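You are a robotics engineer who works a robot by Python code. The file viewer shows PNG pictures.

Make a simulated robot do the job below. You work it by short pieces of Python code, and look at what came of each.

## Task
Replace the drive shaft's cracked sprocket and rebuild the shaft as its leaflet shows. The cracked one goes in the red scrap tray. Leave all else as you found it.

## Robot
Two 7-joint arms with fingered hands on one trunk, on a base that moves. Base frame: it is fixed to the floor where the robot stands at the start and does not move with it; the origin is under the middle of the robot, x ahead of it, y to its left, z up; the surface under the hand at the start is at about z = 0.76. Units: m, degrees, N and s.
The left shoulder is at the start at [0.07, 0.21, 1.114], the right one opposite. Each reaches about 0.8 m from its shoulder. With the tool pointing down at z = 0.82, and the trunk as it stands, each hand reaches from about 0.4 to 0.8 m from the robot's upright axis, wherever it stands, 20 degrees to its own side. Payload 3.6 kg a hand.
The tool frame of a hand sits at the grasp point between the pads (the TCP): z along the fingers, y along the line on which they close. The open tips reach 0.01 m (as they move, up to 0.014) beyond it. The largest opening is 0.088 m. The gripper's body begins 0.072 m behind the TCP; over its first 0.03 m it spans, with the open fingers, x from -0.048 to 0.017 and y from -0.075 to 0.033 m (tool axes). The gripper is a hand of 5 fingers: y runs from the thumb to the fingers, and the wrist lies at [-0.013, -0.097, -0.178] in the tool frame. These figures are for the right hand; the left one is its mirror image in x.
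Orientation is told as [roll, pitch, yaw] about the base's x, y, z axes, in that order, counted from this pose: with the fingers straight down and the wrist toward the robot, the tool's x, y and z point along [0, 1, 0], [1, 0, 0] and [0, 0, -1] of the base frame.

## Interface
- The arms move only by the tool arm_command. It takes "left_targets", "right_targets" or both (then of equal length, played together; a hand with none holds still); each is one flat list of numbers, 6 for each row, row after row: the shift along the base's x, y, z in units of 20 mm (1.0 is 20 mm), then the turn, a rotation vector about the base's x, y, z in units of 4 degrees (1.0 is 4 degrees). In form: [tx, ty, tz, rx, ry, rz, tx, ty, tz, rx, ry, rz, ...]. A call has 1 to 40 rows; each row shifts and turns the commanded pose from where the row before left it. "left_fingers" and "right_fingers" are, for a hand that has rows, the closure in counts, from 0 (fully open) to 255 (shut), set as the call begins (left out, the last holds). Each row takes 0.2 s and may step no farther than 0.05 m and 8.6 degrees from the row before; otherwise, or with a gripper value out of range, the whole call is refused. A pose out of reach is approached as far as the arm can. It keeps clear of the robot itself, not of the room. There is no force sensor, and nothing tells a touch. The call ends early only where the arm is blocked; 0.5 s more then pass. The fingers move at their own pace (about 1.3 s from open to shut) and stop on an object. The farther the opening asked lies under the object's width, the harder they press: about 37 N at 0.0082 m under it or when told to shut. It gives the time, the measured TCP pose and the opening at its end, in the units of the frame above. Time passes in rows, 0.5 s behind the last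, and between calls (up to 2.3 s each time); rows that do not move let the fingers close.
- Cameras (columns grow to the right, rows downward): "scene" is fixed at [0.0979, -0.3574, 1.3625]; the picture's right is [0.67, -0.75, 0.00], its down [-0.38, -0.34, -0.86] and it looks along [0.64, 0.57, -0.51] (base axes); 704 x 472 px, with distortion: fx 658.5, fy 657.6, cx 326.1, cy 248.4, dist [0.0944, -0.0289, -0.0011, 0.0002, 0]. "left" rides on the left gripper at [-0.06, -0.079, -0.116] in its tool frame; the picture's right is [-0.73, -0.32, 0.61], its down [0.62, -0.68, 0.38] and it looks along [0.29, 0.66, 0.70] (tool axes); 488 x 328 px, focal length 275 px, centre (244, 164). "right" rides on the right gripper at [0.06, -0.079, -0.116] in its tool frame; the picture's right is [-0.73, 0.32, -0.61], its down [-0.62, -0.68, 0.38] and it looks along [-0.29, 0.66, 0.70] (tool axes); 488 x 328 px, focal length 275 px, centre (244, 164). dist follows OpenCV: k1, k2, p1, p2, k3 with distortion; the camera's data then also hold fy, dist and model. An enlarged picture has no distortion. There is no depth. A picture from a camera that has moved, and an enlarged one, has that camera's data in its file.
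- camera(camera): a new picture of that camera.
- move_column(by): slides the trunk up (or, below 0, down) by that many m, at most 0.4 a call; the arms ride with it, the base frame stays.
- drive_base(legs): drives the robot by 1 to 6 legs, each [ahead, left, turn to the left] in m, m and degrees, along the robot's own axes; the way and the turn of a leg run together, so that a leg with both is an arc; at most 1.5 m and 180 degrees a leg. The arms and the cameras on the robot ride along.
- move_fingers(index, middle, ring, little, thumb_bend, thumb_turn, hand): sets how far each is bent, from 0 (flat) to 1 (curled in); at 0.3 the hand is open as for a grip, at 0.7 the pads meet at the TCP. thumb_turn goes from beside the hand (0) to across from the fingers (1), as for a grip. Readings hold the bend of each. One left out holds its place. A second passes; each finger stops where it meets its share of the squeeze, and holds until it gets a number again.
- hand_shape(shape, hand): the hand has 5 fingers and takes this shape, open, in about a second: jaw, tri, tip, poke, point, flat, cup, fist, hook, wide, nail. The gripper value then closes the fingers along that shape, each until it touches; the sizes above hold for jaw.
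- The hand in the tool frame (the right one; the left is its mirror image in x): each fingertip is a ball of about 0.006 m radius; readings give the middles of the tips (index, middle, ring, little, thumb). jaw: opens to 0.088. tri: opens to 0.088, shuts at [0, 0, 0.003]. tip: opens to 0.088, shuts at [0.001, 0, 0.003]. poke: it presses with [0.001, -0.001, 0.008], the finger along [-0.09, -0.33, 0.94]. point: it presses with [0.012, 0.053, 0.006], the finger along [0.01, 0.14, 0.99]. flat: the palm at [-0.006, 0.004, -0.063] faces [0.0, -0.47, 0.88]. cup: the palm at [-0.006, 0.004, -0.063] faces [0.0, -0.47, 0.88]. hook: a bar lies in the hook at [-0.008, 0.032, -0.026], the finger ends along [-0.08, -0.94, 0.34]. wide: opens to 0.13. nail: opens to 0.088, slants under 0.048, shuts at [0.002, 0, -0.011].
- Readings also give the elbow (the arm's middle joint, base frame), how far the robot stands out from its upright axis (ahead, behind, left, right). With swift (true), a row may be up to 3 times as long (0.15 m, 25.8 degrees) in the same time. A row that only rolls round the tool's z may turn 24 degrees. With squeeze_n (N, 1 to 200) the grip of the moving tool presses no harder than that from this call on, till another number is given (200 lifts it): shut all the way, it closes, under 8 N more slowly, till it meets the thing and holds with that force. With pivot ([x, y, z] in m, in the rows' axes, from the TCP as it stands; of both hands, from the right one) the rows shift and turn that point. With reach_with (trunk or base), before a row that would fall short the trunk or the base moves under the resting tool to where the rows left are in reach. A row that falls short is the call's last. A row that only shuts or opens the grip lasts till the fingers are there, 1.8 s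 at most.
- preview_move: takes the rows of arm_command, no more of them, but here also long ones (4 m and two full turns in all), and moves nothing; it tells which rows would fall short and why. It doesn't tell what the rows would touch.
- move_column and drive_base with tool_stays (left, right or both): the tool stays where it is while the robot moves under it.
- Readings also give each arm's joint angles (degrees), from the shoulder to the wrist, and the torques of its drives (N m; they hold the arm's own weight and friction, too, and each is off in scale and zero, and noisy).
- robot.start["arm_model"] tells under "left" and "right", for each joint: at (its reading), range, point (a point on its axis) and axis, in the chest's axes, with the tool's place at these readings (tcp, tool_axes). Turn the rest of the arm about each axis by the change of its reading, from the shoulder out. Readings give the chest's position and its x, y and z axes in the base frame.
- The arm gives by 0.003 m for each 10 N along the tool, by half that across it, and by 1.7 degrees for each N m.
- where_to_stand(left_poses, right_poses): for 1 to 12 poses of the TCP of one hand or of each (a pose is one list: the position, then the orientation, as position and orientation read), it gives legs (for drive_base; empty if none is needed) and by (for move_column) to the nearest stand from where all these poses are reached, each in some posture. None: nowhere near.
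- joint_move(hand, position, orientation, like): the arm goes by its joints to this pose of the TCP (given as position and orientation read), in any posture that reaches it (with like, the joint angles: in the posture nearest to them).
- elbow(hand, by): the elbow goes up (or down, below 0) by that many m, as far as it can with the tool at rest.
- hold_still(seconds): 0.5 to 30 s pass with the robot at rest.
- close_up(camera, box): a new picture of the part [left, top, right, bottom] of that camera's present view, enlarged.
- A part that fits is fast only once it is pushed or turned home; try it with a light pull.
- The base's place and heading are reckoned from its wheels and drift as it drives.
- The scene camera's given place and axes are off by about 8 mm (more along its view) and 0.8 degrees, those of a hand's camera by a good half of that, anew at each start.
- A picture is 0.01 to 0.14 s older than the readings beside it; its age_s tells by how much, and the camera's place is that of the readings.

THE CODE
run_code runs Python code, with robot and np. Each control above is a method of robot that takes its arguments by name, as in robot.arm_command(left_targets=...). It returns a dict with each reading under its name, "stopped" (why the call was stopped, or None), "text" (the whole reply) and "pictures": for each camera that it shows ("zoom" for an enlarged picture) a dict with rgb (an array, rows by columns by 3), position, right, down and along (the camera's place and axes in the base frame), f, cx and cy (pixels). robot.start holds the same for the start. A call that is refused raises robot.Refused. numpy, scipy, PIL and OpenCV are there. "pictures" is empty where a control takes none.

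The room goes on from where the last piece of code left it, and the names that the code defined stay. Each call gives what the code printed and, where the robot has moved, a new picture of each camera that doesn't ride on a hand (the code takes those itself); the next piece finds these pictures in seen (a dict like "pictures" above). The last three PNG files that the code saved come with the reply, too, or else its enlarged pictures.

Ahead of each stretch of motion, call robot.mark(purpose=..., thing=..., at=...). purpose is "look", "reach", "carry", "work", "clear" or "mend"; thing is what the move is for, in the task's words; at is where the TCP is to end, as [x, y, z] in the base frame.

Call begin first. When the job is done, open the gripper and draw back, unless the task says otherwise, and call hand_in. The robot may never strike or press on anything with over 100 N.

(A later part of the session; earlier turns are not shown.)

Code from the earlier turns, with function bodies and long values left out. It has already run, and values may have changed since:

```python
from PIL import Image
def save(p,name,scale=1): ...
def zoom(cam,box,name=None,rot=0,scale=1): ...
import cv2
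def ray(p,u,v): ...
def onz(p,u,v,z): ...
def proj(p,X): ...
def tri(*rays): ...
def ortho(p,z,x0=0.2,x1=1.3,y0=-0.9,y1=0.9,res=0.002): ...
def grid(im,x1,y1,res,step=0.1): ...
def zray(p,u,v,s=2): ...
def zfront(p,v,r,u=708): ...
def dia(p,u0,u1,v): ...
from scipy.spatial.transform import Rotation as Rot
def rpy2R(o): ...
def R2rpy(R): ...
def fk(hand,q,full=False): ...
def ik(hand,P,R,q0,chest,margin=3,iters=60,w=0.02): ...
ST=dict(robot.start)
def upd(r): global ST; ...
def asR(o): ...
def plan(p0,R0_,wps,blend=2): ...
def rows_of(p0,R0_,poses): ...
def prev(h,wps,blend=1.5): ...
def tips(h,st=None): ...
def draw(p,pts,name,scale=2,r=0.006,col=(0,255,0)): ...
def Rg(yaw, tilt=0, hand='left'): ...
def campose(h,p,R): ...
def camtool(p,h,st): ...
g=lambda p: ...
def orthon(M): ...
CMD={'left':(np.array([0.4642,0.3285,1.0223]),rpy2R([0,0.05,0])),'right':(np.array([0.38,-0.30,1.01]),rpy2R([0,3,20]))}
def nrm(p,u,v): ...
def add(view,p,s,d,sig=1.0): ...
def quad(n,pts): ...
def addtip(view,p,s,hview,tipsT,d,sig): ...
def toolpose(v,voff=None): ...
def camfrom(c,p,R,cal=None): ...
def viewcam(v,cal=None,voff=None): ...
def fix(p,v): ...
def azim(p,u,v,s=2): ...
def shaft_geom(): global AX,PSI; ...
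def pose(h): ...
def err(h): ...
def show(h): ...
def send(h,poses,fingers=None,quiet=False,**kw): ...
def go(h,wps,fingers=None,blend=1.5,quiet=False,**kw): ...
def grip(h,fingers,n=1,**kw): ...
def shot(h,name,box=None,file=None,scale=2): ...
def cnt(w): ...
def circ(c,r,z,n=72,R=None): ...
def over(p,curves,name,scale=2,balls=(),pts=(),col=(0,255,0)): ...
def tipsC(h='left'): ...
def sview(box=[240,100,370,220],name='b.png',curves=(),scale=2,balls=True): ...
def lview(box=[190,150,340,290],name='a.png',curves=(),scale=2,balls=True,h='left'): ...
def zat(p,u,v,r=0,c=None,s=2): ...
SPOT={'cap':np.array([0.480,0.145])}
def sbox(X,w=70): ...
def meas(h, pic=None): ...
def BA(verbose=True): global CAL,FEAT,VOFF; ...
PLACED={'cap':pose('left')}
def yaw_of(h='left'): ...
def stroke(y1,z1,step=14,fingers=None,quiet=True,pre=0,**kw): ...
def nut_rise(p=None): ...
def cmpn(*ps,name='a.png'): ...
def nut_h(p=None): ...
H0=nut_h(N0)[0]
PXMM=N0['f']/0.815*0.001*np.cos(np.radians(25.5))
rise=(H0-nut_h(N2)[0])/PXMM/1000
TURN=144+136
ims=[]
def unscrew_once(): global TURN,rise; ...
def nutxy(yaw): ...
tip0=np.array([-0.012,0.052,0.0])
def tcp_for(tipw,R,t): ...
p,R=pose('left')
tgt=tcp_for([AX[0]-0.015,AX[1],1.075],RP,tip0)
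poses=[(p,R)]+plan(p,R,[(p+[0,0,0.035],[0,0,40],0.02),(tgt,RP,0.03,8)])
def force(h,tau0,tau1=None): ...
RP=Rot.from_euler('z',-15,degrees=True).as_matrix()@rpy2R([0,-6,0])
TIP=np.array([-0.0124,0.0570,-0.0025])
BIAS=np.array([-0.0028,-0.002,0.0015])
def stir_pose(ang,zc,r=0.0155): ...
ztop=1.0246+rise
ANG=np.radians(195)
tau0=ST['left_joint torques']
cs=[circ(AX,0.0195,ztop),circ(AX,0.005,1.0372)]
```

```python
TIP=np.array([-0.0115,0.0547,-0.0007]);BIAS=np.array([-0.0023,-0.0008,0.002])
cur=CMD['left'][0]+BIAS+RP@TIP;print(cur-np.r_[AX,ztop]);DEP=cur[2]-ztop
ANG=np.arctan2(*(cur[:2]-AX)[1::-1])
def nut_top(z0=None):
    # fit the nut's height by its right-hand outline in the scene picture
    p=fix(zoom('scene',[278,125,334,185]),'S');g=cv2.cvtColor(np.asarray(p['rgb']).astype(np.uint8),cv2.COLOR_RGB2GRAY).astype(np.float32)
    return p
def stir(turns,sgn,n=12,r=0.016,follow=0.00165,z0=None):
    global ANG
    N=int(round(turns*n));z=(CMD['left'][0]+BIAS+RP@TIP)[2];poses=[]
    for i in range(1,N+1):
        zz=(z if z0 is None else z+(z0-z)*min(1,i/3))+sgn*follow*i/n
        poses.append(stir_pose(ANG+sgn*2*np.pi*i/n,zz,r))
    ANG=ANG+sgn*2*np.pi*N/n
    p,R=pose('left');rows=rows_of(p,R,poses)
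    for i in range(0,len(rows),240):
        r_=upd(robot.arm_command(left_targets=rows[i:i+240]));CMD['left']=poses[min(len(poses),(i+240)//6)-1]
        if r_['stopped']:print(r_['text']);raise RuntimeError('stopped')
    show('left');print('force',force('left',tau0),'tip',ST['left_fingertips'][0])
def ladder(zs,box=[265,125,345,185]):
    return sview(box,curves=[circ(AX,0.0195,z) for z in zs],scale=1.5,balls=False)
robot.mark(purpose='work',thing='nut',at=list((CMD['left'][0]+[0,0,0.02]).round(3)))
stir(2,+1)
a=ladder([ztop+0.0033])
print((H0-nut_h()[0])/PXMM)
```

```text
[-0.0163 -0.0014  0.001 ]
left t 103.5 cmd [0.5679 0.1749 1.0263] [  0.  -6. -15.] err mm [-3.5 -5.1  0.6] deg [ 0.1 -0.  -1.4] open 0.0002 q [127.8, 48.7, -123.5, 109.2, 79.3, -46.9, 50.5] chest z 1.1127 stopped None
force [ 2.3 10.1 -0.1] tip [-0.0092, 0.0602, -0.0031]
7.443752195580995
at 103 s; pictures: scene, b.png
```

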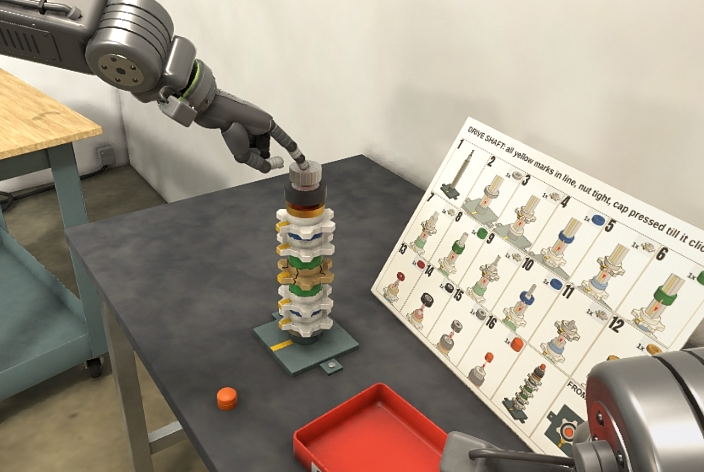

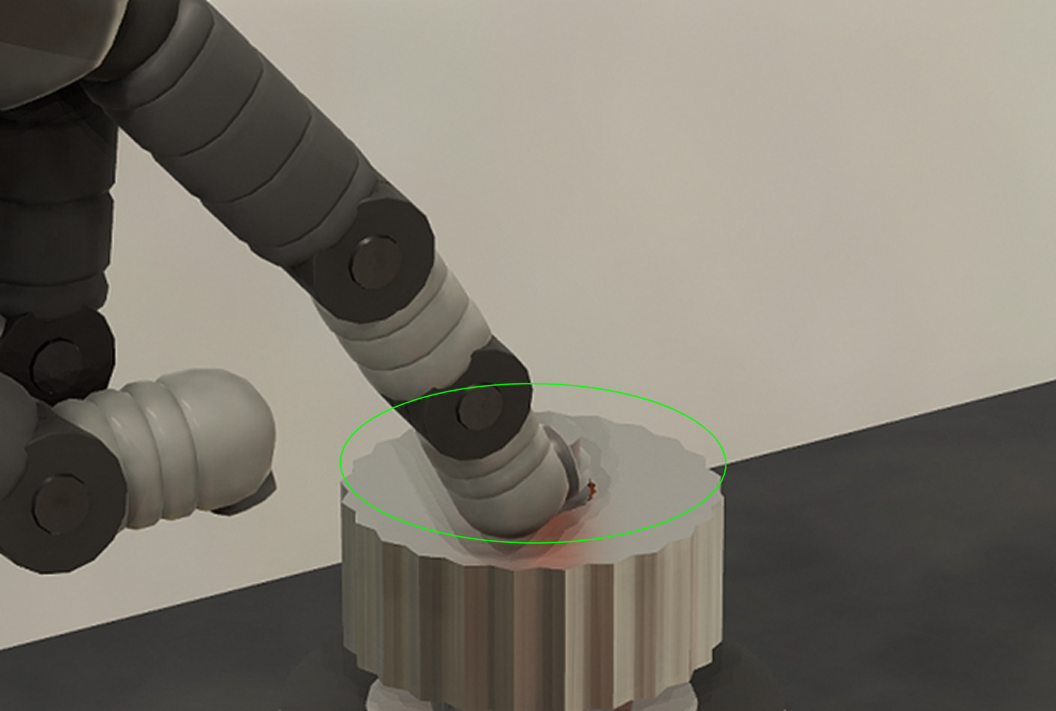

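```python
print('right',ST['right_position'],ST['right_orientation'],ST['right_joint angles'],ST['right_elbow'])
def tip_now():
    m=meas('left');return m[0]+m[1]@np.array(ST['left_fingertips'][0])
def tiprep():
    t=tip_now();c=CMD['left'][0]+BIAS+RP@TIP
    f=lambda t:(round(float(np.degrees(np.arctan2(*(t[:2]-AX)[1::-1]))%360)),round(float(np.linalg.norm(t[:2]-AX)*1000),1),round(float((t[2]-ztop)*1000),1))
    print('tip ang,r,h',f(t),'commanded',f(c),'force',force('left',tau0))
ztop=1.0246+0.0063;tiprep()
robot.mark(purpose='mend',thing='nut',at=list(stir_pose(np.radians(240),ztop+0.001,0.017)[0].round(3)))
ANG=np.radians(240)
go('left',[(stir_pose(ANG,ztop+0.005,0.017)[0],RP,0.006),(stir_pose(ANG,ztop+0.001,0.017)[0],RP,0.004)],blend=0.5);tiprep()
P1=fix(zoom('scene',[278,135,334,185]),'S')
robot.mark(purpose='work',thing='nut',at=list(stir_pose(np.radians(330),ztop+0.001,0.018)[0].round(3)))
stir(0.25,+1,n=16,r=0.018);tiprep()
P2=fix(zoom('scene',[278,135,334,185]),'S')
Image.fromarray(np.vstack([np.asarray(p['rgb']) for p in (P1,P2)]).astype(np.uint8)).save('a.png')
```

```text
right [0.3797, -0.3026, 1.0098] [0.1, 3.0, 20.0] [126.0, 93.7, -106.3, 136.4, -91.2, 74.0, -155.2] [0.0813, -0.5174, 1.112]
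tip ang,r,h (206, 13.4, 6.3) commanded (185, 16.0, 3.9) force [ 2.3 10.1 -0.1]
left t 105.2 cmd [0.5754 0.1616 1.0235] [  0.  -6. -15.] err mm [-2.2  1.9  4.4] deg [-0.3 -0.7  0.4] open 0.0806 q [126.7, 46.3, -122.7, 107.7, 77.4, -47.2, 54.2] chest z 1.1132 stopped None
tip ang,r,h (224, 14.4, 2.6) commanded (240, 17.0, 1.0) force [ 0.8 -3.8 -7.6]
left t 106.7 cmd [0.5995 0.1673 1.0239] [  0.  -6. -15.] err mm [-1.9 -2.7  0.3] deg [ 0.1 -0.  -0.3] open 0.0 q [124.0, 44.2, -121.8, 101.3, 81.1, -45.9, 48.2] chest z 1.1135 stopped None
force [-2.6  4.9  0.2] tip [-0.0145, 0.0549, -0.0007]
tip ang,r,h (318, 21.0, 0.2) commanded (330, 18.0, 1.4) force [-2.6  4.9  0.2]
at 107 s; pictures: scene, a.png
```

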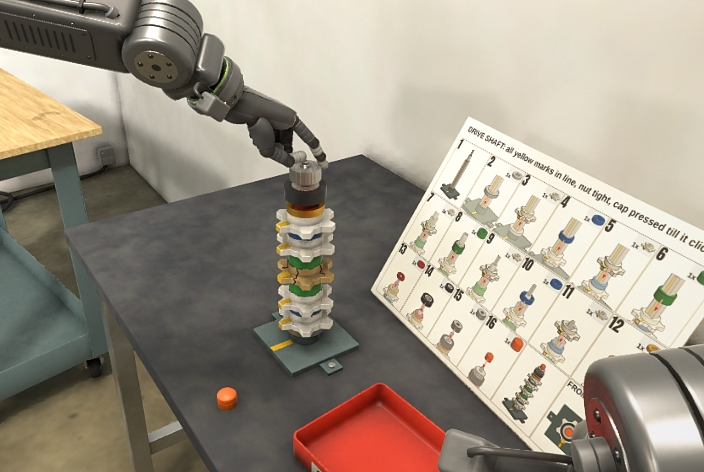

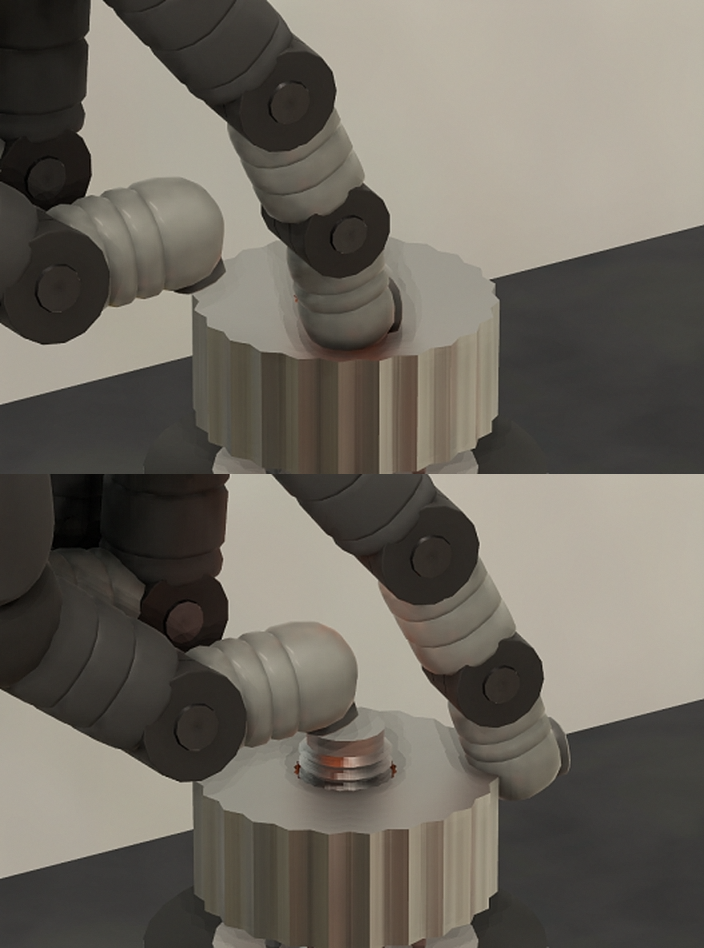

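```python
def Rn(yaw,pitch,lean): return Rot.from_euler('z',yaw,degrees=True).as_matrix()@rpy2R([-lean,pitch,0])
qmid=np.array([106.0,38.8,-95.1,85.5,81.5,-64.8,35.6])
def yrange(pitch,lean,dz,z):
    ch=np.array([0.004,0,1.113+dz]);q1,e=ik('left',[*AX,z],Rn(-15,pitch,lean),qmid,ch,margin=1);out=[]
    for sgn in(-1,1):
        q=q1.copy();last=None
        for y in range(5,200,5):
            q,e=ik('left',[*AX,z],Rn(-15+sgn*y,pitch,lean),q,ch,margin=1,iters=40)
            if e>1e-3:break
            last=-15+sgn*y
        out.append(last)
    return out,out[1]-out[0]
for dz in(0,0.1):
    for pitch in(0,-8):
        print(dz,pitch,[(lean,yrange(pitch,lean,dz,1.04)) for lean in(-15,0,15)])
```

```text
0 0 [(-15, ([-110, 45], 155)), (0, ([-85, 65], 150)), (15, ([-65, 85], 150))]
0 -8 [(-15, ([-105, 45], 150)), (0, ([-85, 60], 145)), (15, ([-70, 80], 150))]
0.1 0 [(-15, ([-120, 50], 170)), (0, ([-95, 75], 170)), (15, ([-75, 95], 170))]
0.1 -8 [(-15, ([-110, 50], 160)), (0, ([-95, 70], 165)), (15, ([-75, 85], 160))]
at 107 s; pictures: none, as the robot has not moved
```

```python
robot.mark(purpose='reach',thing='nut',at=[0.631,0.150,1.026])
r=upd(robot.move_column(by=0.12,tool_stays='right'));print(r['stopped'],ST['trunk travel left (down, up)'],ST['right_position'],ST['right_joint angles'])
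CMD['left']=(CMD['left'][0]+[0,0,0.12],CMD['left'][1]);show('left')
r=upd(robot.hand_shape(shape='tri',hand='left'));show('left');print(meas('left')[2:])
for y0,y1 in((-92,73),(-96,77)):
    prev('left',[([*AX,1.075],[0,0,y0],0.04,8),([*AX,1.026],[0,0,y0]),([*AX,1.026],[0,0,-10],0.04,12),([*AX,1.03],[0,0,y1],0.04,12),([*AX,1.05],[0,0,y1]),([*AX,1.05],[0,0,-10],0.04,12),([*AX,1.05],[0,0,y0],0.04,12)],blend=0.5)
```

```text
None [-0.77, 0.17] [0.3793, -0.3013, 1.0092] [112.1, 96.5, -120.5, 138.2, -113.4, 55.1, -152.1]
left t 109.2 cmd [0.5995 0.1673 1.1439] [  0.  -6. -15.] err mm [-2.  -1.3 -0.3] deg [ 0.  0. -0.] open 0.0809 q [124.7, 43.9, -122.8, 101.3, 81.2, -45.4, 48.7] chest z 1.2337 stopped None
left t 110.1 cmd [0.5995 0.1673 1.1439] [  0.  -6. -15.] err mm [-2.  -1.5  0.1] deg [ 0.  0. -0.] open 0.0797 q [124.7, 43.9, -122.8, 101.3, 81.2, -45.5, 48.7] chest z 1.2338 stopped None
(array([-1.9779, -1.4878,  0.1014]), array([-1.6353, -1.1647,  0.8533]))
40 rows: every row is in reach
left fingertips at the last pose, as now bent (base frame): [[0.62, 0.1, 1.049], [0.634, 0.101, 1.048], [0.65, 0.156, 1.099], [0.66, 0.157, 1.104], [0.631, 0.2, 1.05]]
Traceback (most recent call last):
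  File "code41", line 7, in <module>
    prev('left',[([*AX,1.075],[0,0,y0],0.04,8),([*AX,1.026],[0,0,y0]),([*AX,1.026],[0,0,-10],0.04,12),([*AX,1.03],[0,0,y1],0.04,12),([*AX,1.05],[0,0,y1]),([*AX,1.05],[0,0,-10],0.04,12),([*AX,1.05],[0,0,y0],0.04,12)],blend=0.5)
    ~~~~^^^^^^^^^^^^^^^^^^^^^^^^^^^^^^^^^^^^^^^^^^^^^^^^^^^^^^^^^^^^^^^^^^^^^^^^^^^^^^^^^^^^^^^^^^^^^^^^^^^^^^^^^^^^^^^^^^^^^^^^^^^^^^^^^^^^^^^^^^^^^^^^^^^^^^^^^^^^^^^^^^^^^^^^^^^^^^^^^^^^^^^^^^^^^^^^^^^^^^^^^^^^^^^^^^^^^^^^^^
  File "code8", line 36, in prev
    r=robot.preview_move(**{h+'_targets':rows});print(len(rows)//6,'rows:',r['text'][:700]);return r
Refused: targets must be a list of 6 to 240 entries
at 111 s; pictures: scene
```

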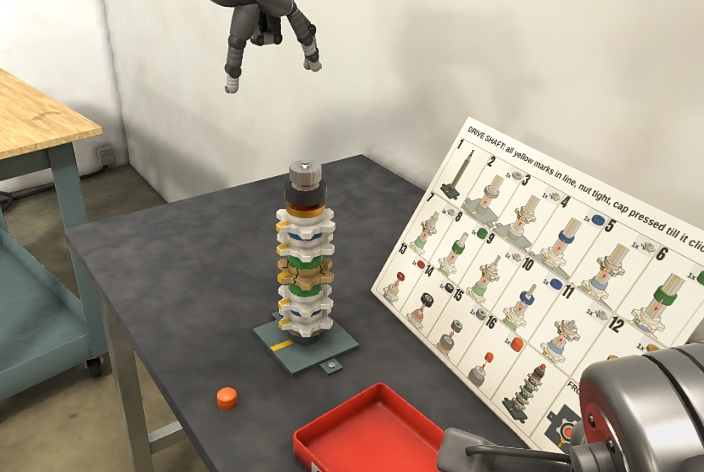

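```python
def nutxy(yaw): return np.array([AX[0]+0.0016,AX[1]+0.0012])
rise=0.0063;Y0,Y1=-92,73
def nut_hl():
    p=fix(zoom('scene',[278,120,334,180]),'S')
    g=cv2.cvtColor(np.asarray(p['rgb']).astype(np.uint8),cv2.COLOR_RGB2GRAY).astype(float);return p
def nview(zs,box=[265,118,345,188]):
    return sview(box,curves=[circ(AX,0.0195,z)[9:28] for z in zs]+[circ(AX,0.0195,z)[27:64] for z in zs],scale=1.5,balls=False)
go('left',[([*nutxy(0),1.062],[0,0,Y0],0.04,8),([*nutxy(0),1.0192+rise],None,0.02)],fingers=112)
robot.mark(purpose='work',thing='nut',at=[0.631,0.150,1.048])
def turn_up(first=False):
    global rise,TURN
    zg=1.0192+rise
    if not first:stroke(Y0,zg,step=23,fingers=116,pre=1)
    d=(Y1-Y0)/360*0.00175
    stroke(Y1,zg+d+0.0012,step=20,fingers=255,pre=1,squeeze_n=14)
    TURN+=Y1-Y0;rise+=d
    print('t',ST['t'],'turn',TURN,'rise~%.1f'%(rise*1000),'open',ST['left_opening'],err('left')[0].round(1),ST['left_joint torques'])
turn_up(True);turn_up();turn_up()
a=nview([1.0246+rise,1.0081+rise])
```

```text
left t 115.9 cmd [0.6327 0.1515 1.0255] [  0.   0. -92.] err mm [-1.8  0.3  0.3] deg [-0.1  0.1  0.2] open 0.0509 q [88.6, 25.1, -94.7, 44.0, 129.4, -76.2, -79.2] chest z 1.2353 stopped None
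t 119.7 turn 1397 rise~7.1 open 0.0297 [-2. -1. -0.] [17.53, 2.44, 1.56, -4.25, -1.45, -0.68, 0.09]
t 126.9 turn 1562 rise~7.9 open 0.0284 [-1.9 -0.5  0.3] [17.36, 2.41, 1.68, -4.9, -1.7, -0.26, 0.12]
t 134.1 turn 1727 rise~8.7 open 0.0269 [-4.8 -0.5 -0. ] [17.85, 2.68, 1.41, -5.1, -1.93, -0.23, 0.2]
at 134 s; pictures: scene, b.png
```

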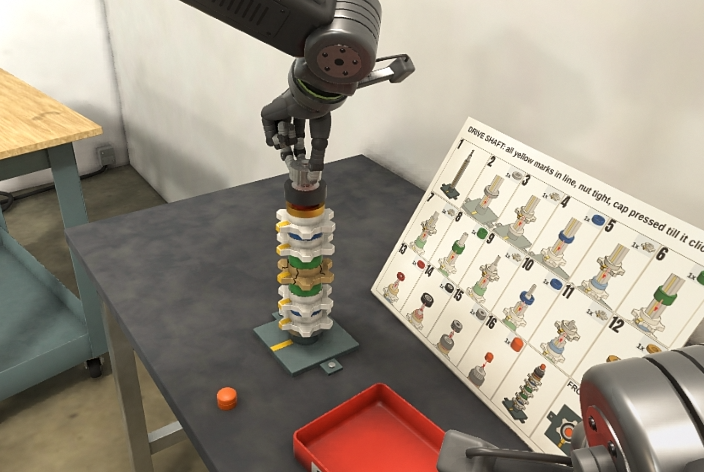

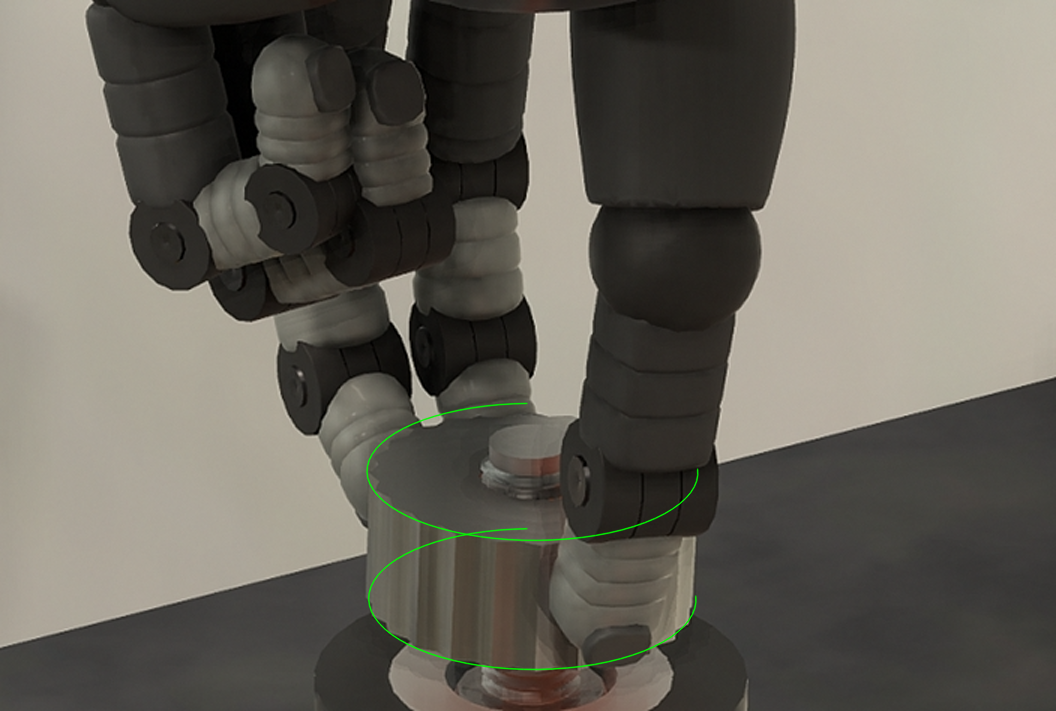

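```python
def nshot():
    p=fix(zoom('scene',[278,122,334,184]),'S')
    over(p,[circ(AX,0.0195,1.0246+rise)[27:50],circ(AX,0.0195,1.0081+rise)[27:50]],'t.png',1)
    return np.asarray(Image.open('t.png'))[40:460,190:500]
def strip(L): Image.fromarray(np.hstack(L)).resize((int(310*len(L)*1.2),int(420*1.2)),Image.LANCZOS).save('a.png')
L=[]
for i in range(4):
    turn_up();L.append(nshot())
strip(L)
```

```text
t 141.6 turn 1892 rise~9.5 open 0.0271 [-2.  -1.2 -1. ] [16.77, 2.52, 1.18, -3.66, -1.05, -1.16, 0.0]
t 149.1 turn 2057 rise~10.3 open 0.0281 [-2.9  0.4 -0.3] [18.34, 2.96, 1.14, -4.78, -1.82, -0.58, 0.15]
t 156.6 turn 2222 rise~11.1 open 0.0266 [-2.4 -1.   1.2] [17.49, 1.65, 2.5, -4.72, -1.69, -0.06, 0.15]
t 163.6 turn 2387 rise~11.9 open 0.0289 [-2.7 -0.2  0.4] [16.43, 2.68, 1.07, -3.83, -1.29, -0.95, -0.03]
at 164 s; pictures: scene, t.png, a.png
```

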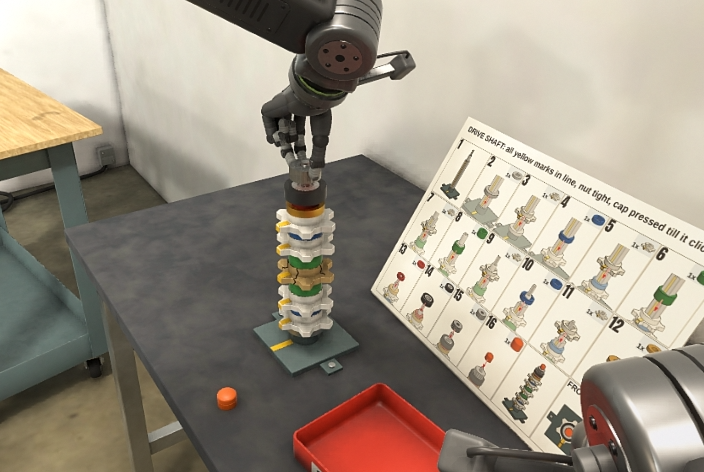

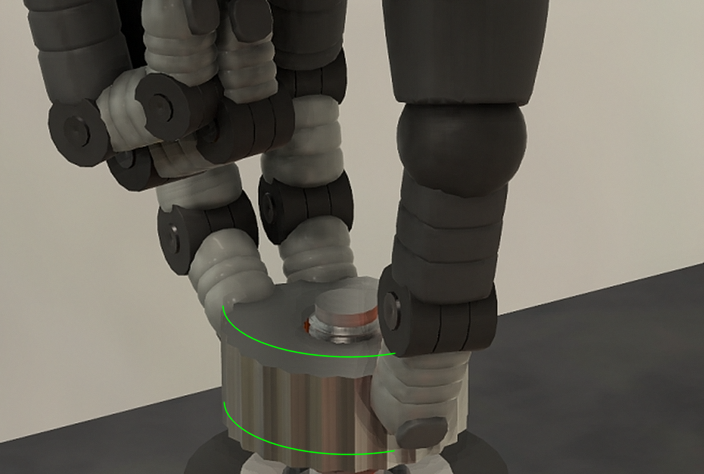

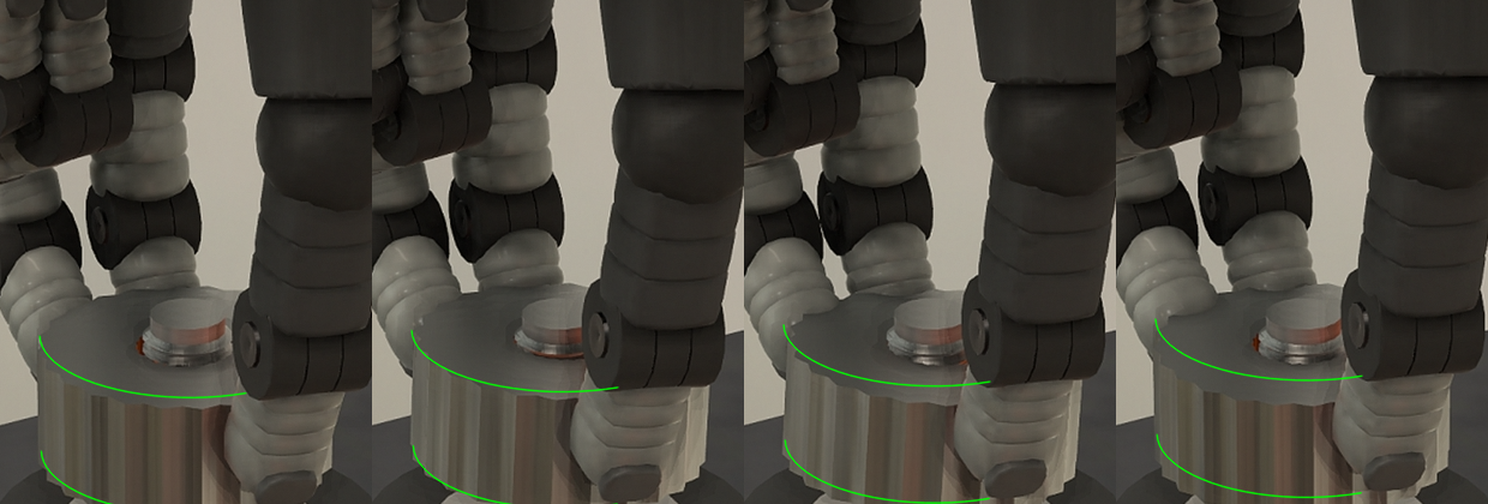

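```python
robot.mark(purpose='carry',thing='nut',at=[0.631,0.150,1.062])
p,R=pose('left')
go('left',[(p+[-0.001,0,0.008],None,0.004),(p+[-0.001,0,0.03],None,0.008)],blend=0.8)
print(meas('left')[2:],ST['left_fingertips'])
a=sview([265,105,350,200],scale=2,balls=False);b=lview()
```

```text
left t 165.3 cmd [0.6317 0.1515 1.0623] [ 0.  0. 73.] err mm [-3.9 -0.7  0.8] deg [ 0.2 -0.1  0.1] open 0.0295 q [115.7, 3.6, -141.0, 64.5, 104.2, -80.7, 120.7] chest z 1.2348 stopped None
(array([-3.889 , -0.7187,  0.7854]), array([-2.0289, -2.2454,  0.9139])) [[-0.0071, 0.0207, 0.0024], [0.0081, 0.0202, 0.0026], [0.0211, -0.0041, -0.0549], [0.0311, -0.0052, -0.0597], [-0.0008, -0.021, 0.0024]]
at 165 s; pictures: scene, b.png, a.png
```

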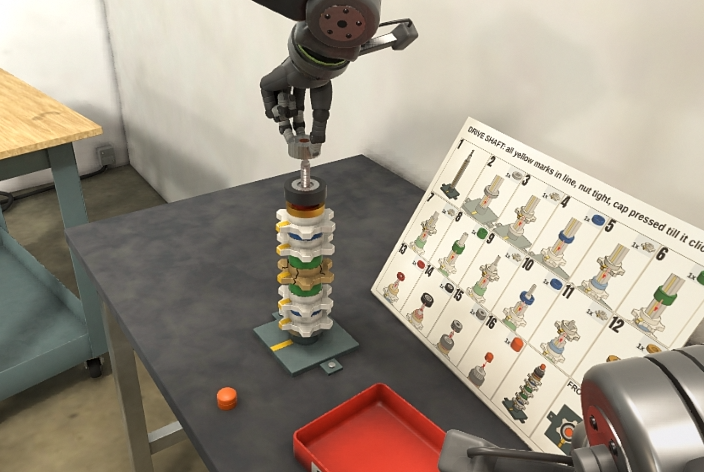

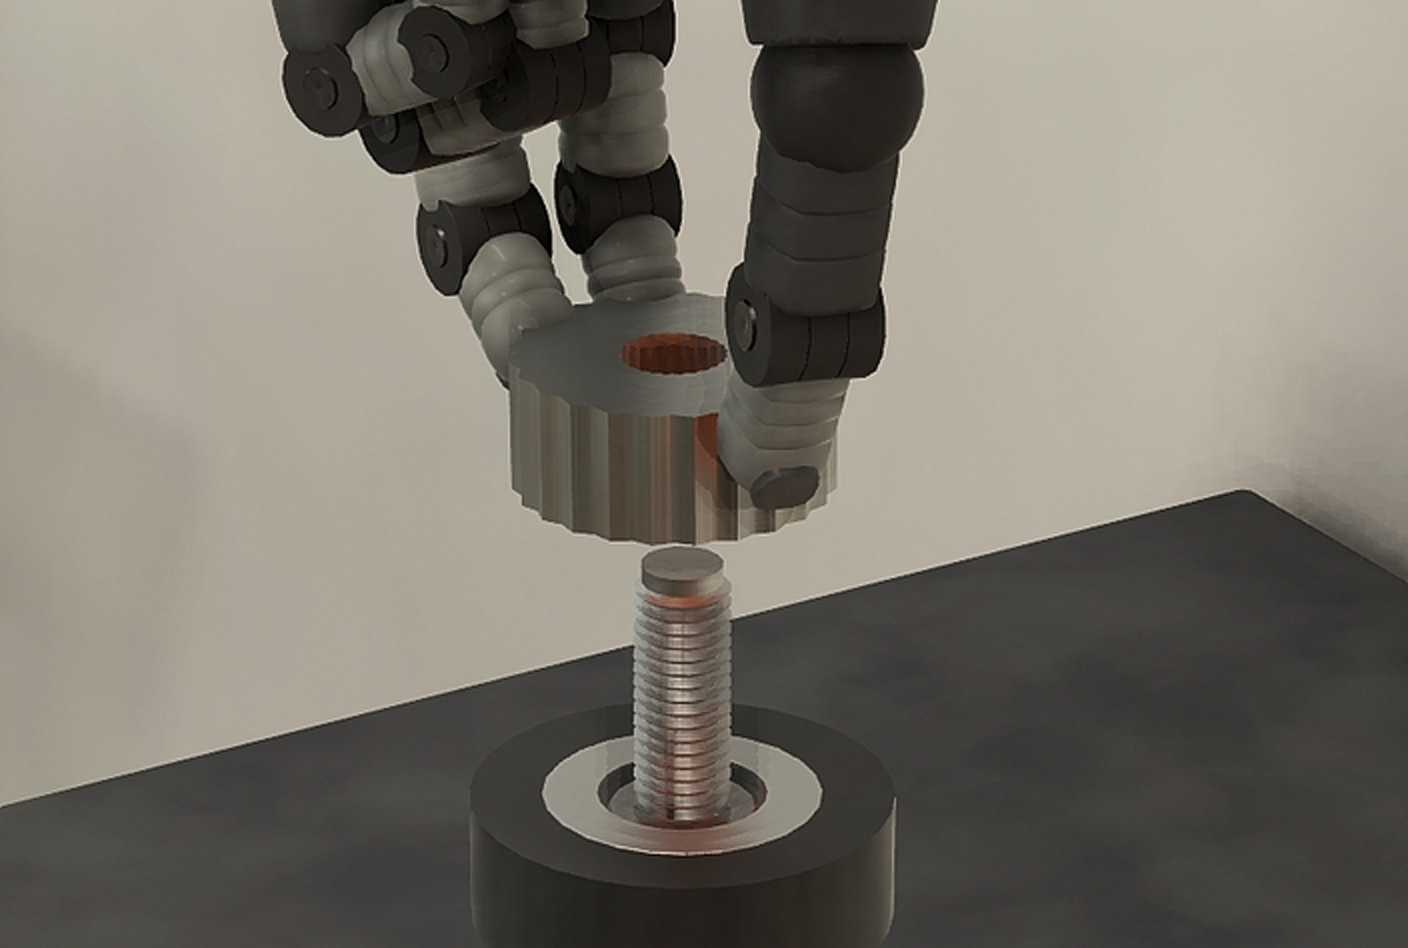

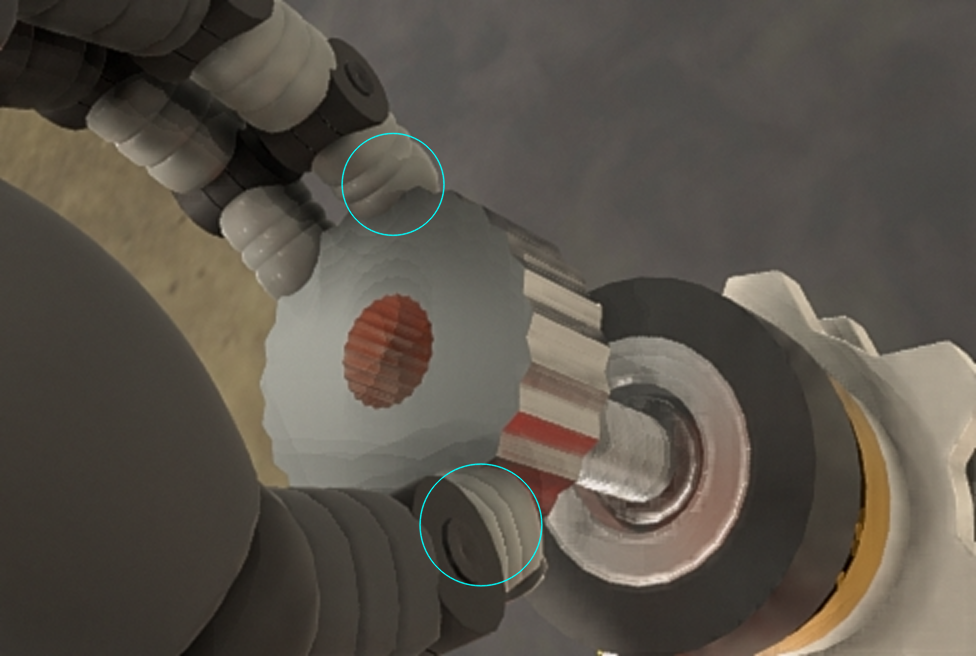

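```python
m=meas('left');zb=zat(a,678,545,0.0195,AX+[-0.002,-0.001]);off=m[0][2]-zb;print(zb,off)
SPOT['nut']=np.array([0.503,0.225]);ZT=0.762
robot.mark(purpose='carry',thing='nut',at=[*SPOT['nut'],round(ZT+off,3)])
go('left',[([0.60,0.175,1.068],[0,0,55]),([0.53,0.215,1.05],[0,0,20]),([*SPOT['nut'],ZT+off+0.12+0.02],[0,0,-15])])
r=upd(robot.move_column(by=-0.12,tool_stays='right'));CMD['left']=(CMD['left'][0]+[0,0,-0.12],CMD['left'][1]);show('left')
m=meas('left');print(m[2:],ST['right_position'])
dz=m[0][2]-CMD['left'][0][2];tau0=ST['left_joint torques']
go('left',[([*SPOT['nut'],ZT+off-dz-0.0008],None,0.006)],blend=1)
print(force('left',tau0),meas('left')[2:])
a=sview(sbox(CMD['left'][0],80),scale=1.2);b=lview(scale=1.5)
```

```text
1.0489173271992023 0.014246898114789186
left t 169.4 cmd [0.503  0.225  0.9162] [  0.   0. -15.] err mm [-3.2 -0.7  0.1] deg [-0.  -0.1  0.3] open 0.0289 q [97.8, 59.2, -126.4, 115.9, 39.8, -39.9, 69.6] chest z 1.2301 stopped None
left t 171.8 cmd [0.503  0.225  0.7962] [  0.   0. -15.] err mm [-2.7  0.3  0.7] deg [-0.  -0.1  0.3] open 0.0288 q [97.7, 59.2, -126.5, 115.7, 39.6, -39.8, 69.8] chest z 1.112 stopped None
(array([-2.7   ,  0.3   ,  0.6531]), array([-1.3782, -0.553 ,  0.8975])) [0.3786, -0.3011, 1.011]
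left t 173.1 cmd [0.503  0.225  0.7747] [  0.   0. -15.] err mm [-2.8 -0.2  1.3] deg [-0.1 -0.2  0.3] open 0.0288 q [92.9, 59.0, -123.6, 114.2, 36.9, -39.6, 70.2] chest z 1.1072 stopped None
[-2.7  0.2 -1.2] (array([-2.8   , -0.2   ,  1.3284]), array([-2.4309, -1.88  ,  1.4815]))
at 173 s; pictures: scene, b.png, a.png
```

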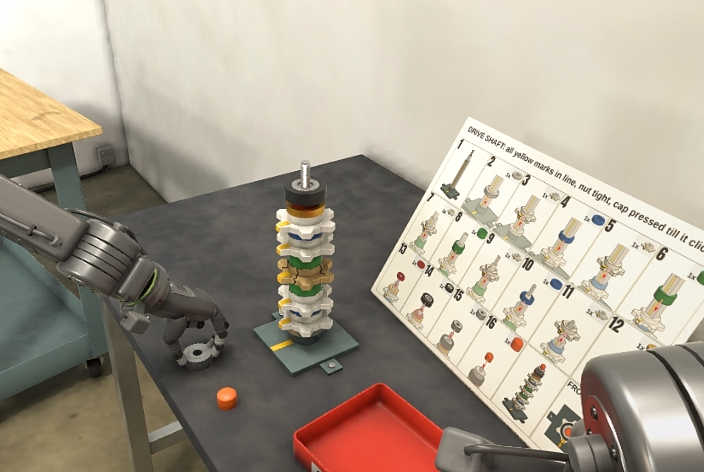

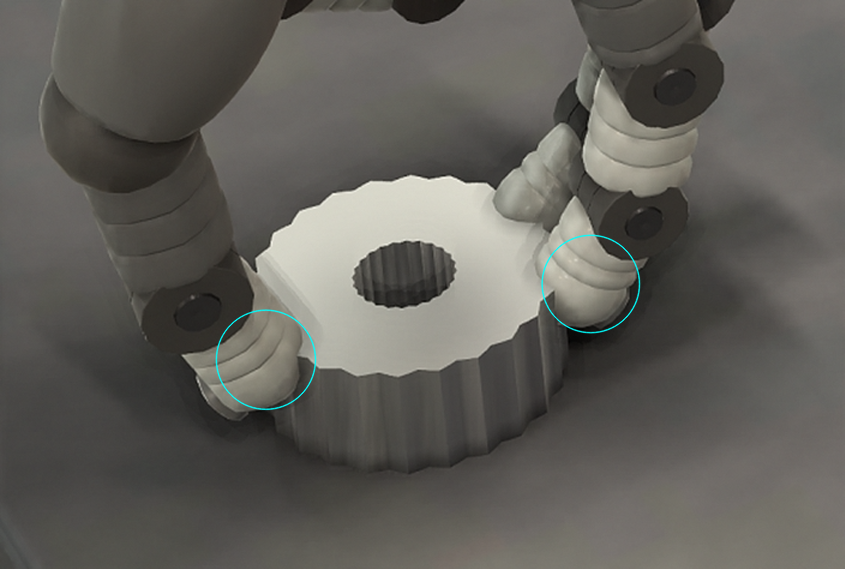

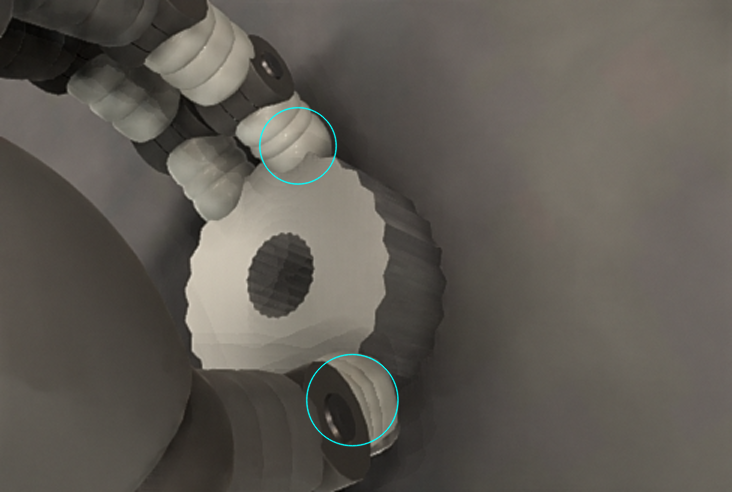

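```python
BIAS=np.array([-0.0022,-0.0007,0.0008])
def C(p): return np.array(p,float)-BIAS
def rec(name):
    PLACED[name]=pose('left')
rec('nut')
robot.mark(purpose='clear',thing='nut',at=[0.503,0.225,0.82])
grip('left',70,quiet=True)
NUTPIC=sview(sbox([*SPOT['nut'],ZT],80),name='c.png',scale=1,balls=False)
robot.mark(purpose='reach',thing='bearing',at=[0.631,0.150,1.002])
p,R=pose('left')
go('left',[(p+[0,0,0.04],None),([0.525,0.21,0.99],None),([0.58,0.175,1.062],None),(C([*AX,1.058]),None),(C([*AX,1.03]),None,0.02),(C([*AX,1.002]),None,0.015)],fingers=45)
print(meas('left')[2:])
cs=[circ(AX,0.026,1.0068),circ(AX,0.026,0.991),circ(AX,0.005,1.0372)]
def lview(box=[190,150,340,290],name='a.png',curves=(),scale=2,balls=True,h='left',bias=True):
    p=dict(robot.close_up(camera=h,box=box)['pictures']['zoom']) if box else dict(robot.camera(camera=h)['pictures'][h])
    P,Q=camfrom(h,CMD[h][0]+(BIAS if h=='left' else 0),CMD[h][1]);p.update(position=P,right=Q[:,0],down=Q[:,1],along=Q[:,2])
    if name:over(p,curves,name,scale,tipsC(h)[[0,4]] if balls else [])
    return p
def tipsC(h='left'): return CMD[h][0]+(BIAS if h=='left' else 0)+np.array(ST[h+'_fingertips'])@CMD[h][1].T
a=sview([255,135,355,225],curves=cs,scale=1.5);b=lview([170,140,350,310],curves=cs)
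```

```text
left t 178.7 cmd [0.6333 0.151  1.0012] [  0.   0. -15.] err mm [-2.   0.3 -1.7] deg [0.  0.  0.2] open 0.0697 q [112.5, 37.5, -111.2, 87.0, 85.8, -53.4, 38.8] chest z 1.1095 stopped None
(array([-1.989 ,  0.2813, -1.7   ]), array([-1.9177, -1.1944,  0.238 ]))
at 179 s; pictures: scene, c.png, b.png, a.png
```

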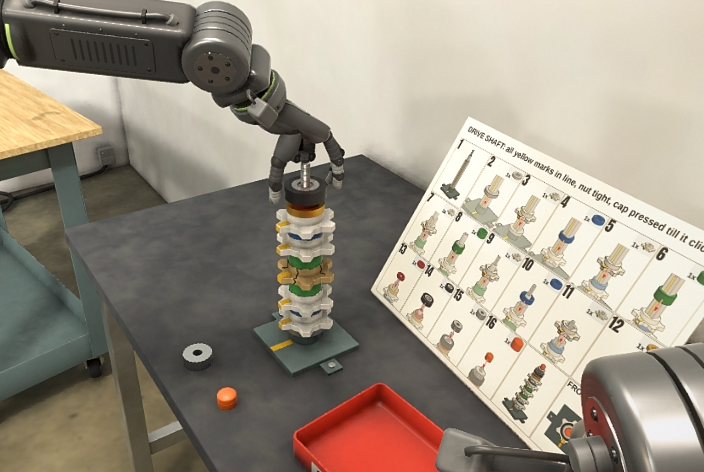

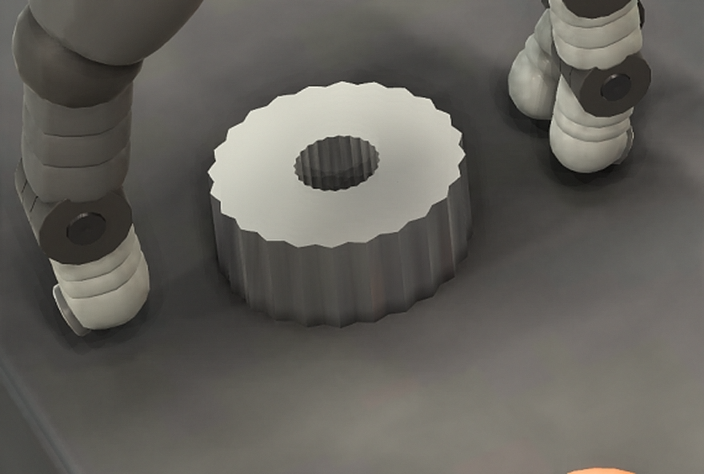

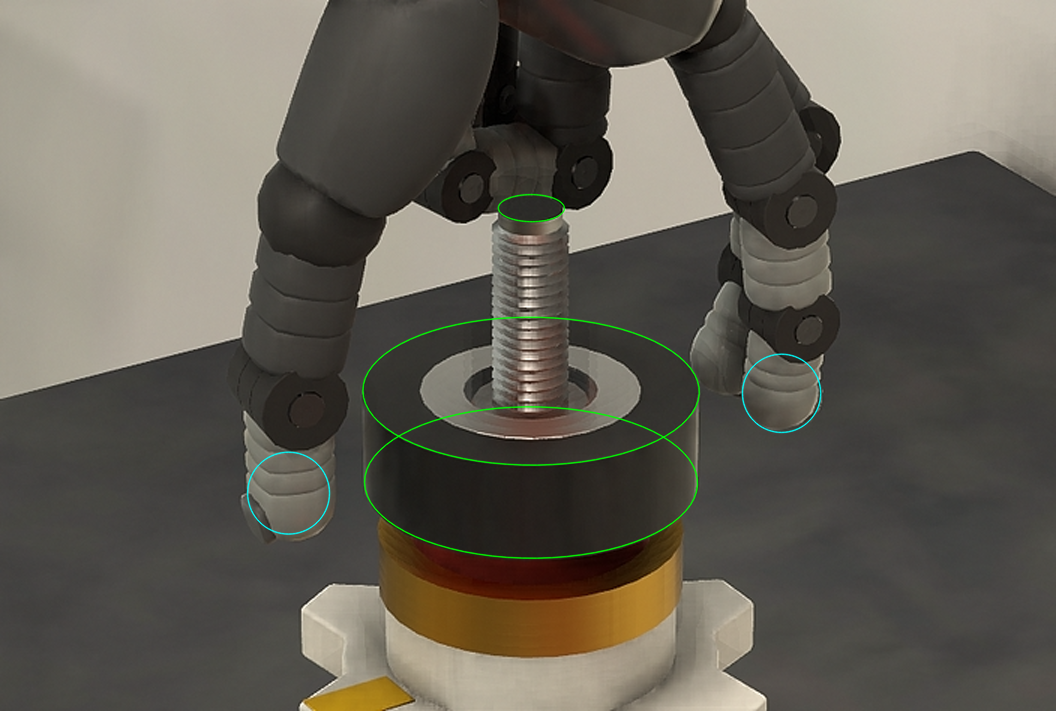

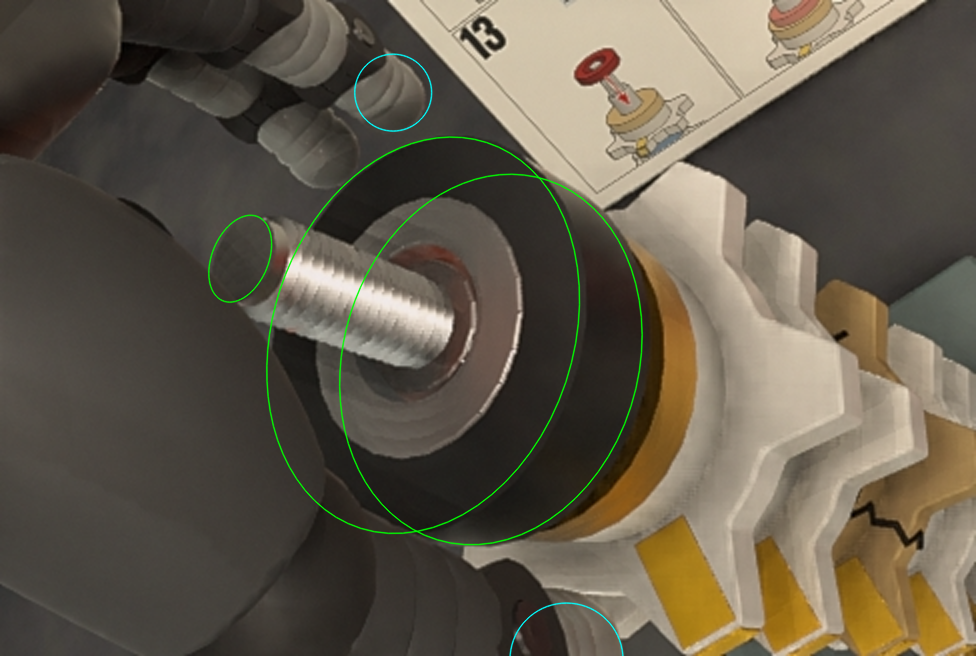

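```python
grip('left',255,squeeze_n=12);tau0=ST['left_joint torques'];G=meas('left');print(G[2:])
robot.mark(purpose='carry',thing='bearing',at=[0.631,0.150,1.058])
p,R=pose('left')
go('left',[(p+[0,0,0.016],None,0.005),(p+[0,0,0.056],None,0.015)],blend=1)
print(meas('left')[2:],force('left',tau0))
a=sview([255,115,355,215],scale=2,balls=False);b=lview([170,140,350,310])
```

```text
left t 180.4 cmd [0.6333 0.151  1.0012] [  0.   0. -15.] err mm [-2.   0.5 -1.8] deg [0.  0.  0.2] open 0.0437 q [112.5, 37.5, -111.2, 87.0, 85.8, -53.4, 38.9] chest z 1.1095 stopped None
(array([-1.989 ,  0.4813, -1.8   ]), array([-1.9334, -0.9698,  0.1336]))
left t 182.4 cmd [0.6333 0.151  1.0572] [  0.   0. -15.] err mm [-2.  -0.4  1. ] deg [0.  0.  0.2] open 0.0416 q [116.7, 36.5, -108.2, 83.6, 91.3, -59.0, 34.5] chest z 1.1111 stopped None
(array([-1.989 , -0.4187,  1.    ]), array([-1.8048, -1.0203, -0.4603])) [ 0.  -0.   1.7]
at 182 s; pictures: scene, b.png, a.png
```

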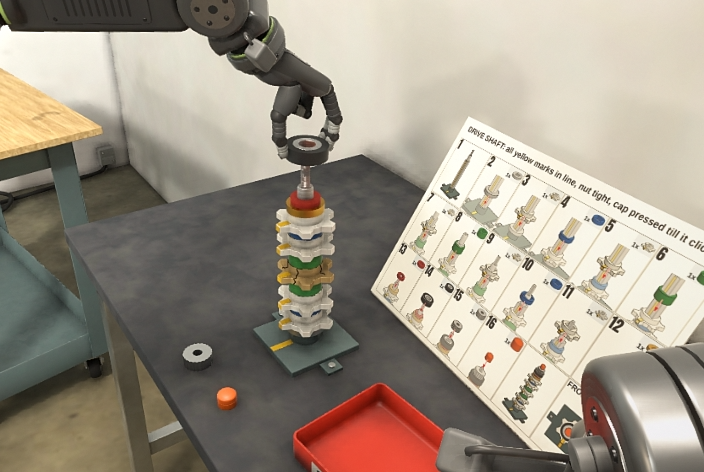

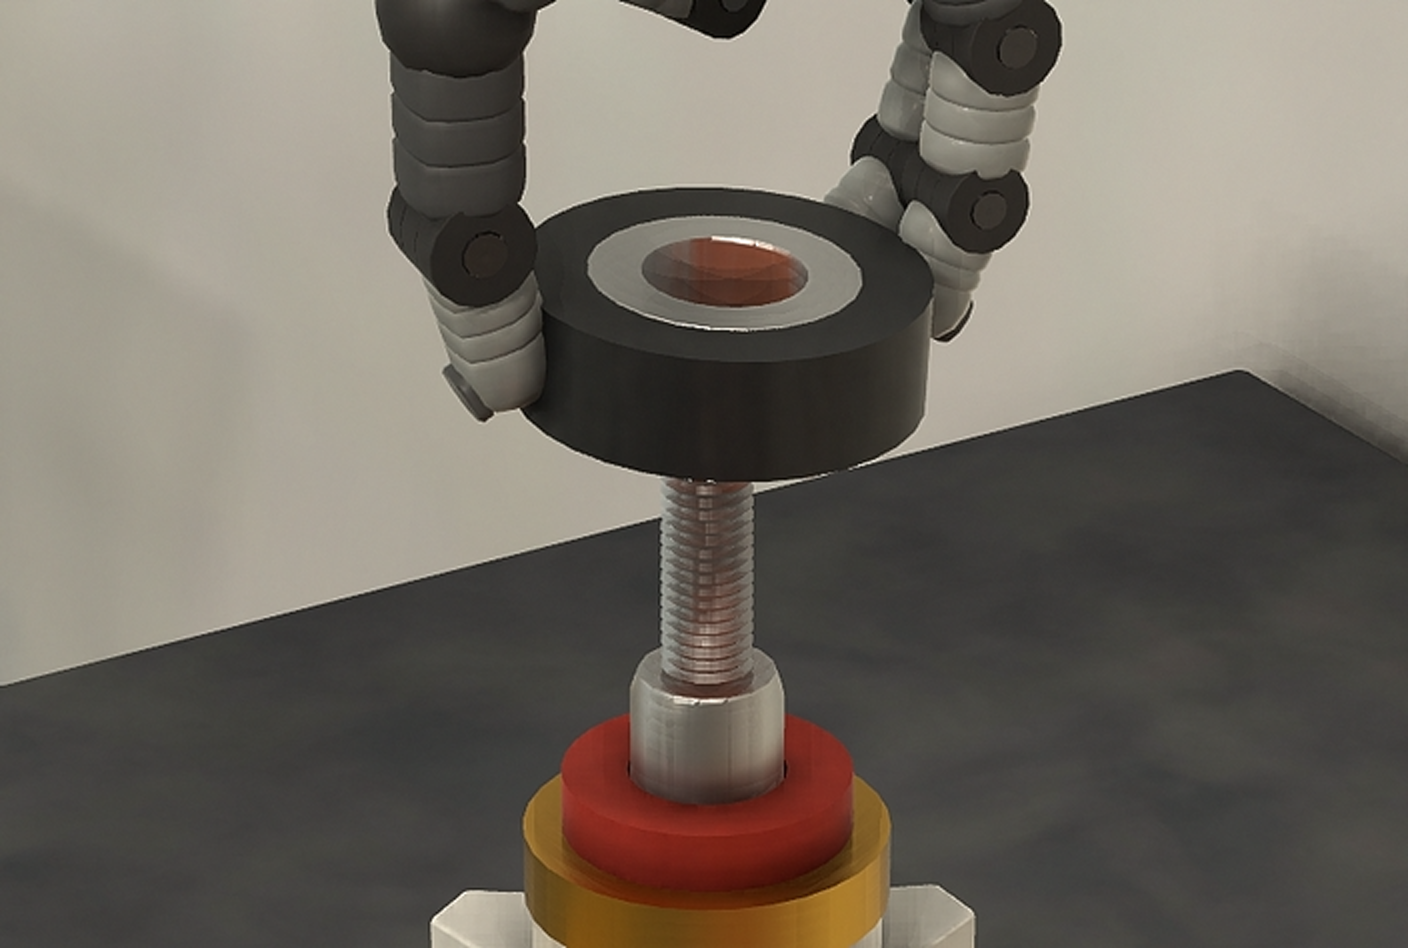

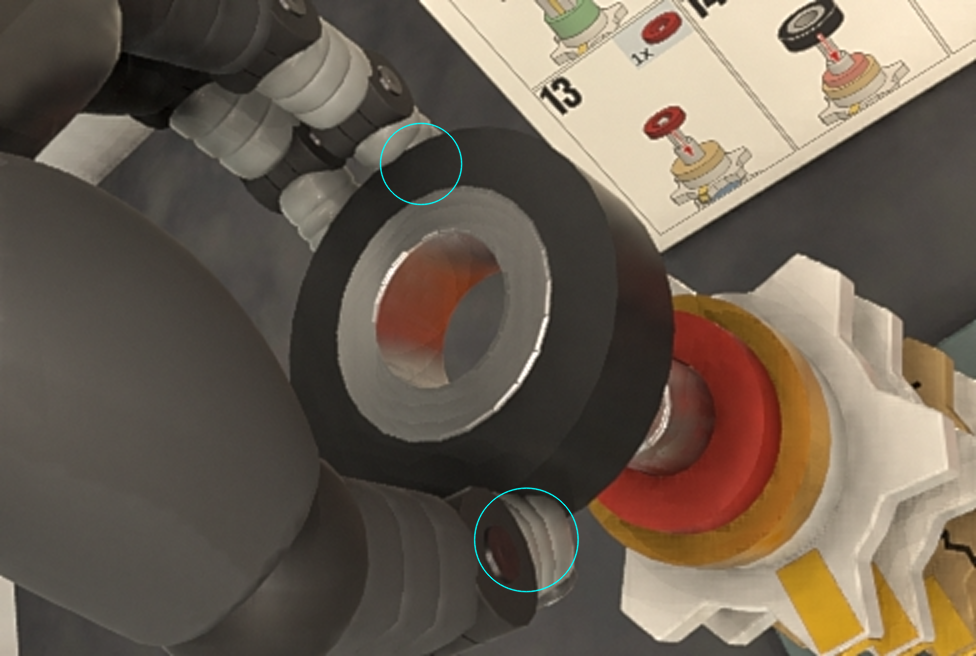

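```python
ZSEAT=zat(a,707,690,0.0085);print('seat top',ZSEAT,'red top',zat(a,707,832,0.019),'red bot',zat(a,707,892,0.019))
def setdown(name,xy,off,R=None,via=(),press=0.0008,slow=0.018):
    SPOT[name]=np.array(xy)
    robot.mark(purpose='carry',thing=NAMES[name],at=[*np.round(xy,3),round(ZT+off,3)])
    go('left',list(via)+[(C([*xy,ZT+off+0.07]),R),(C([*xy,ZT+off+slow]),R,0.03),(C([*xy,ZT+off-press]),R,0.007)])
    print(meas('left')[2:],ST['left_joint torques']);rec(name)
NAMES=dict(cap='cap',nut='nut',bearing='bearing',red='red washer',brass='brass washer',s11='top sprocket',blue='blue spacer',s9='second sprocket',green='green spacer',s7='cracked sprocket',new='new sprocket')
setdown('bearing',[0.530,0.315],0.0098,via=[([0.585,0.225,1.055],None),([0.54,0.30,0.97],None)])
a=sview(sbox(CMD['left'][0],90),scale=1.2);b=lview([170,140,350,310])
```

```text
seat top 1.0061540486894782 red top 0.9912505355140677 red bot 0.9826028334910981
left t 185.8 cmd [0.5322 0.3157 0.7702] [  0.   0. -15.] err mm [-2.7  0.6  0.7] deg [-0.1  0.   0.2] open 0.0411 q [91.0, 65.8, -121.4, 101.0, 55.4, -27.9, 43.5] chest z 1.1103 stopped None
(array([-2.7,  0.6,  0.7]), array([-1.7591, -0.5184,  2.5464])) [8.69, -0.7, 5.17, 1.36, 0.02, 0.36, -0.04]
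at 186 s; pictures: scene, b.png, a.png
```

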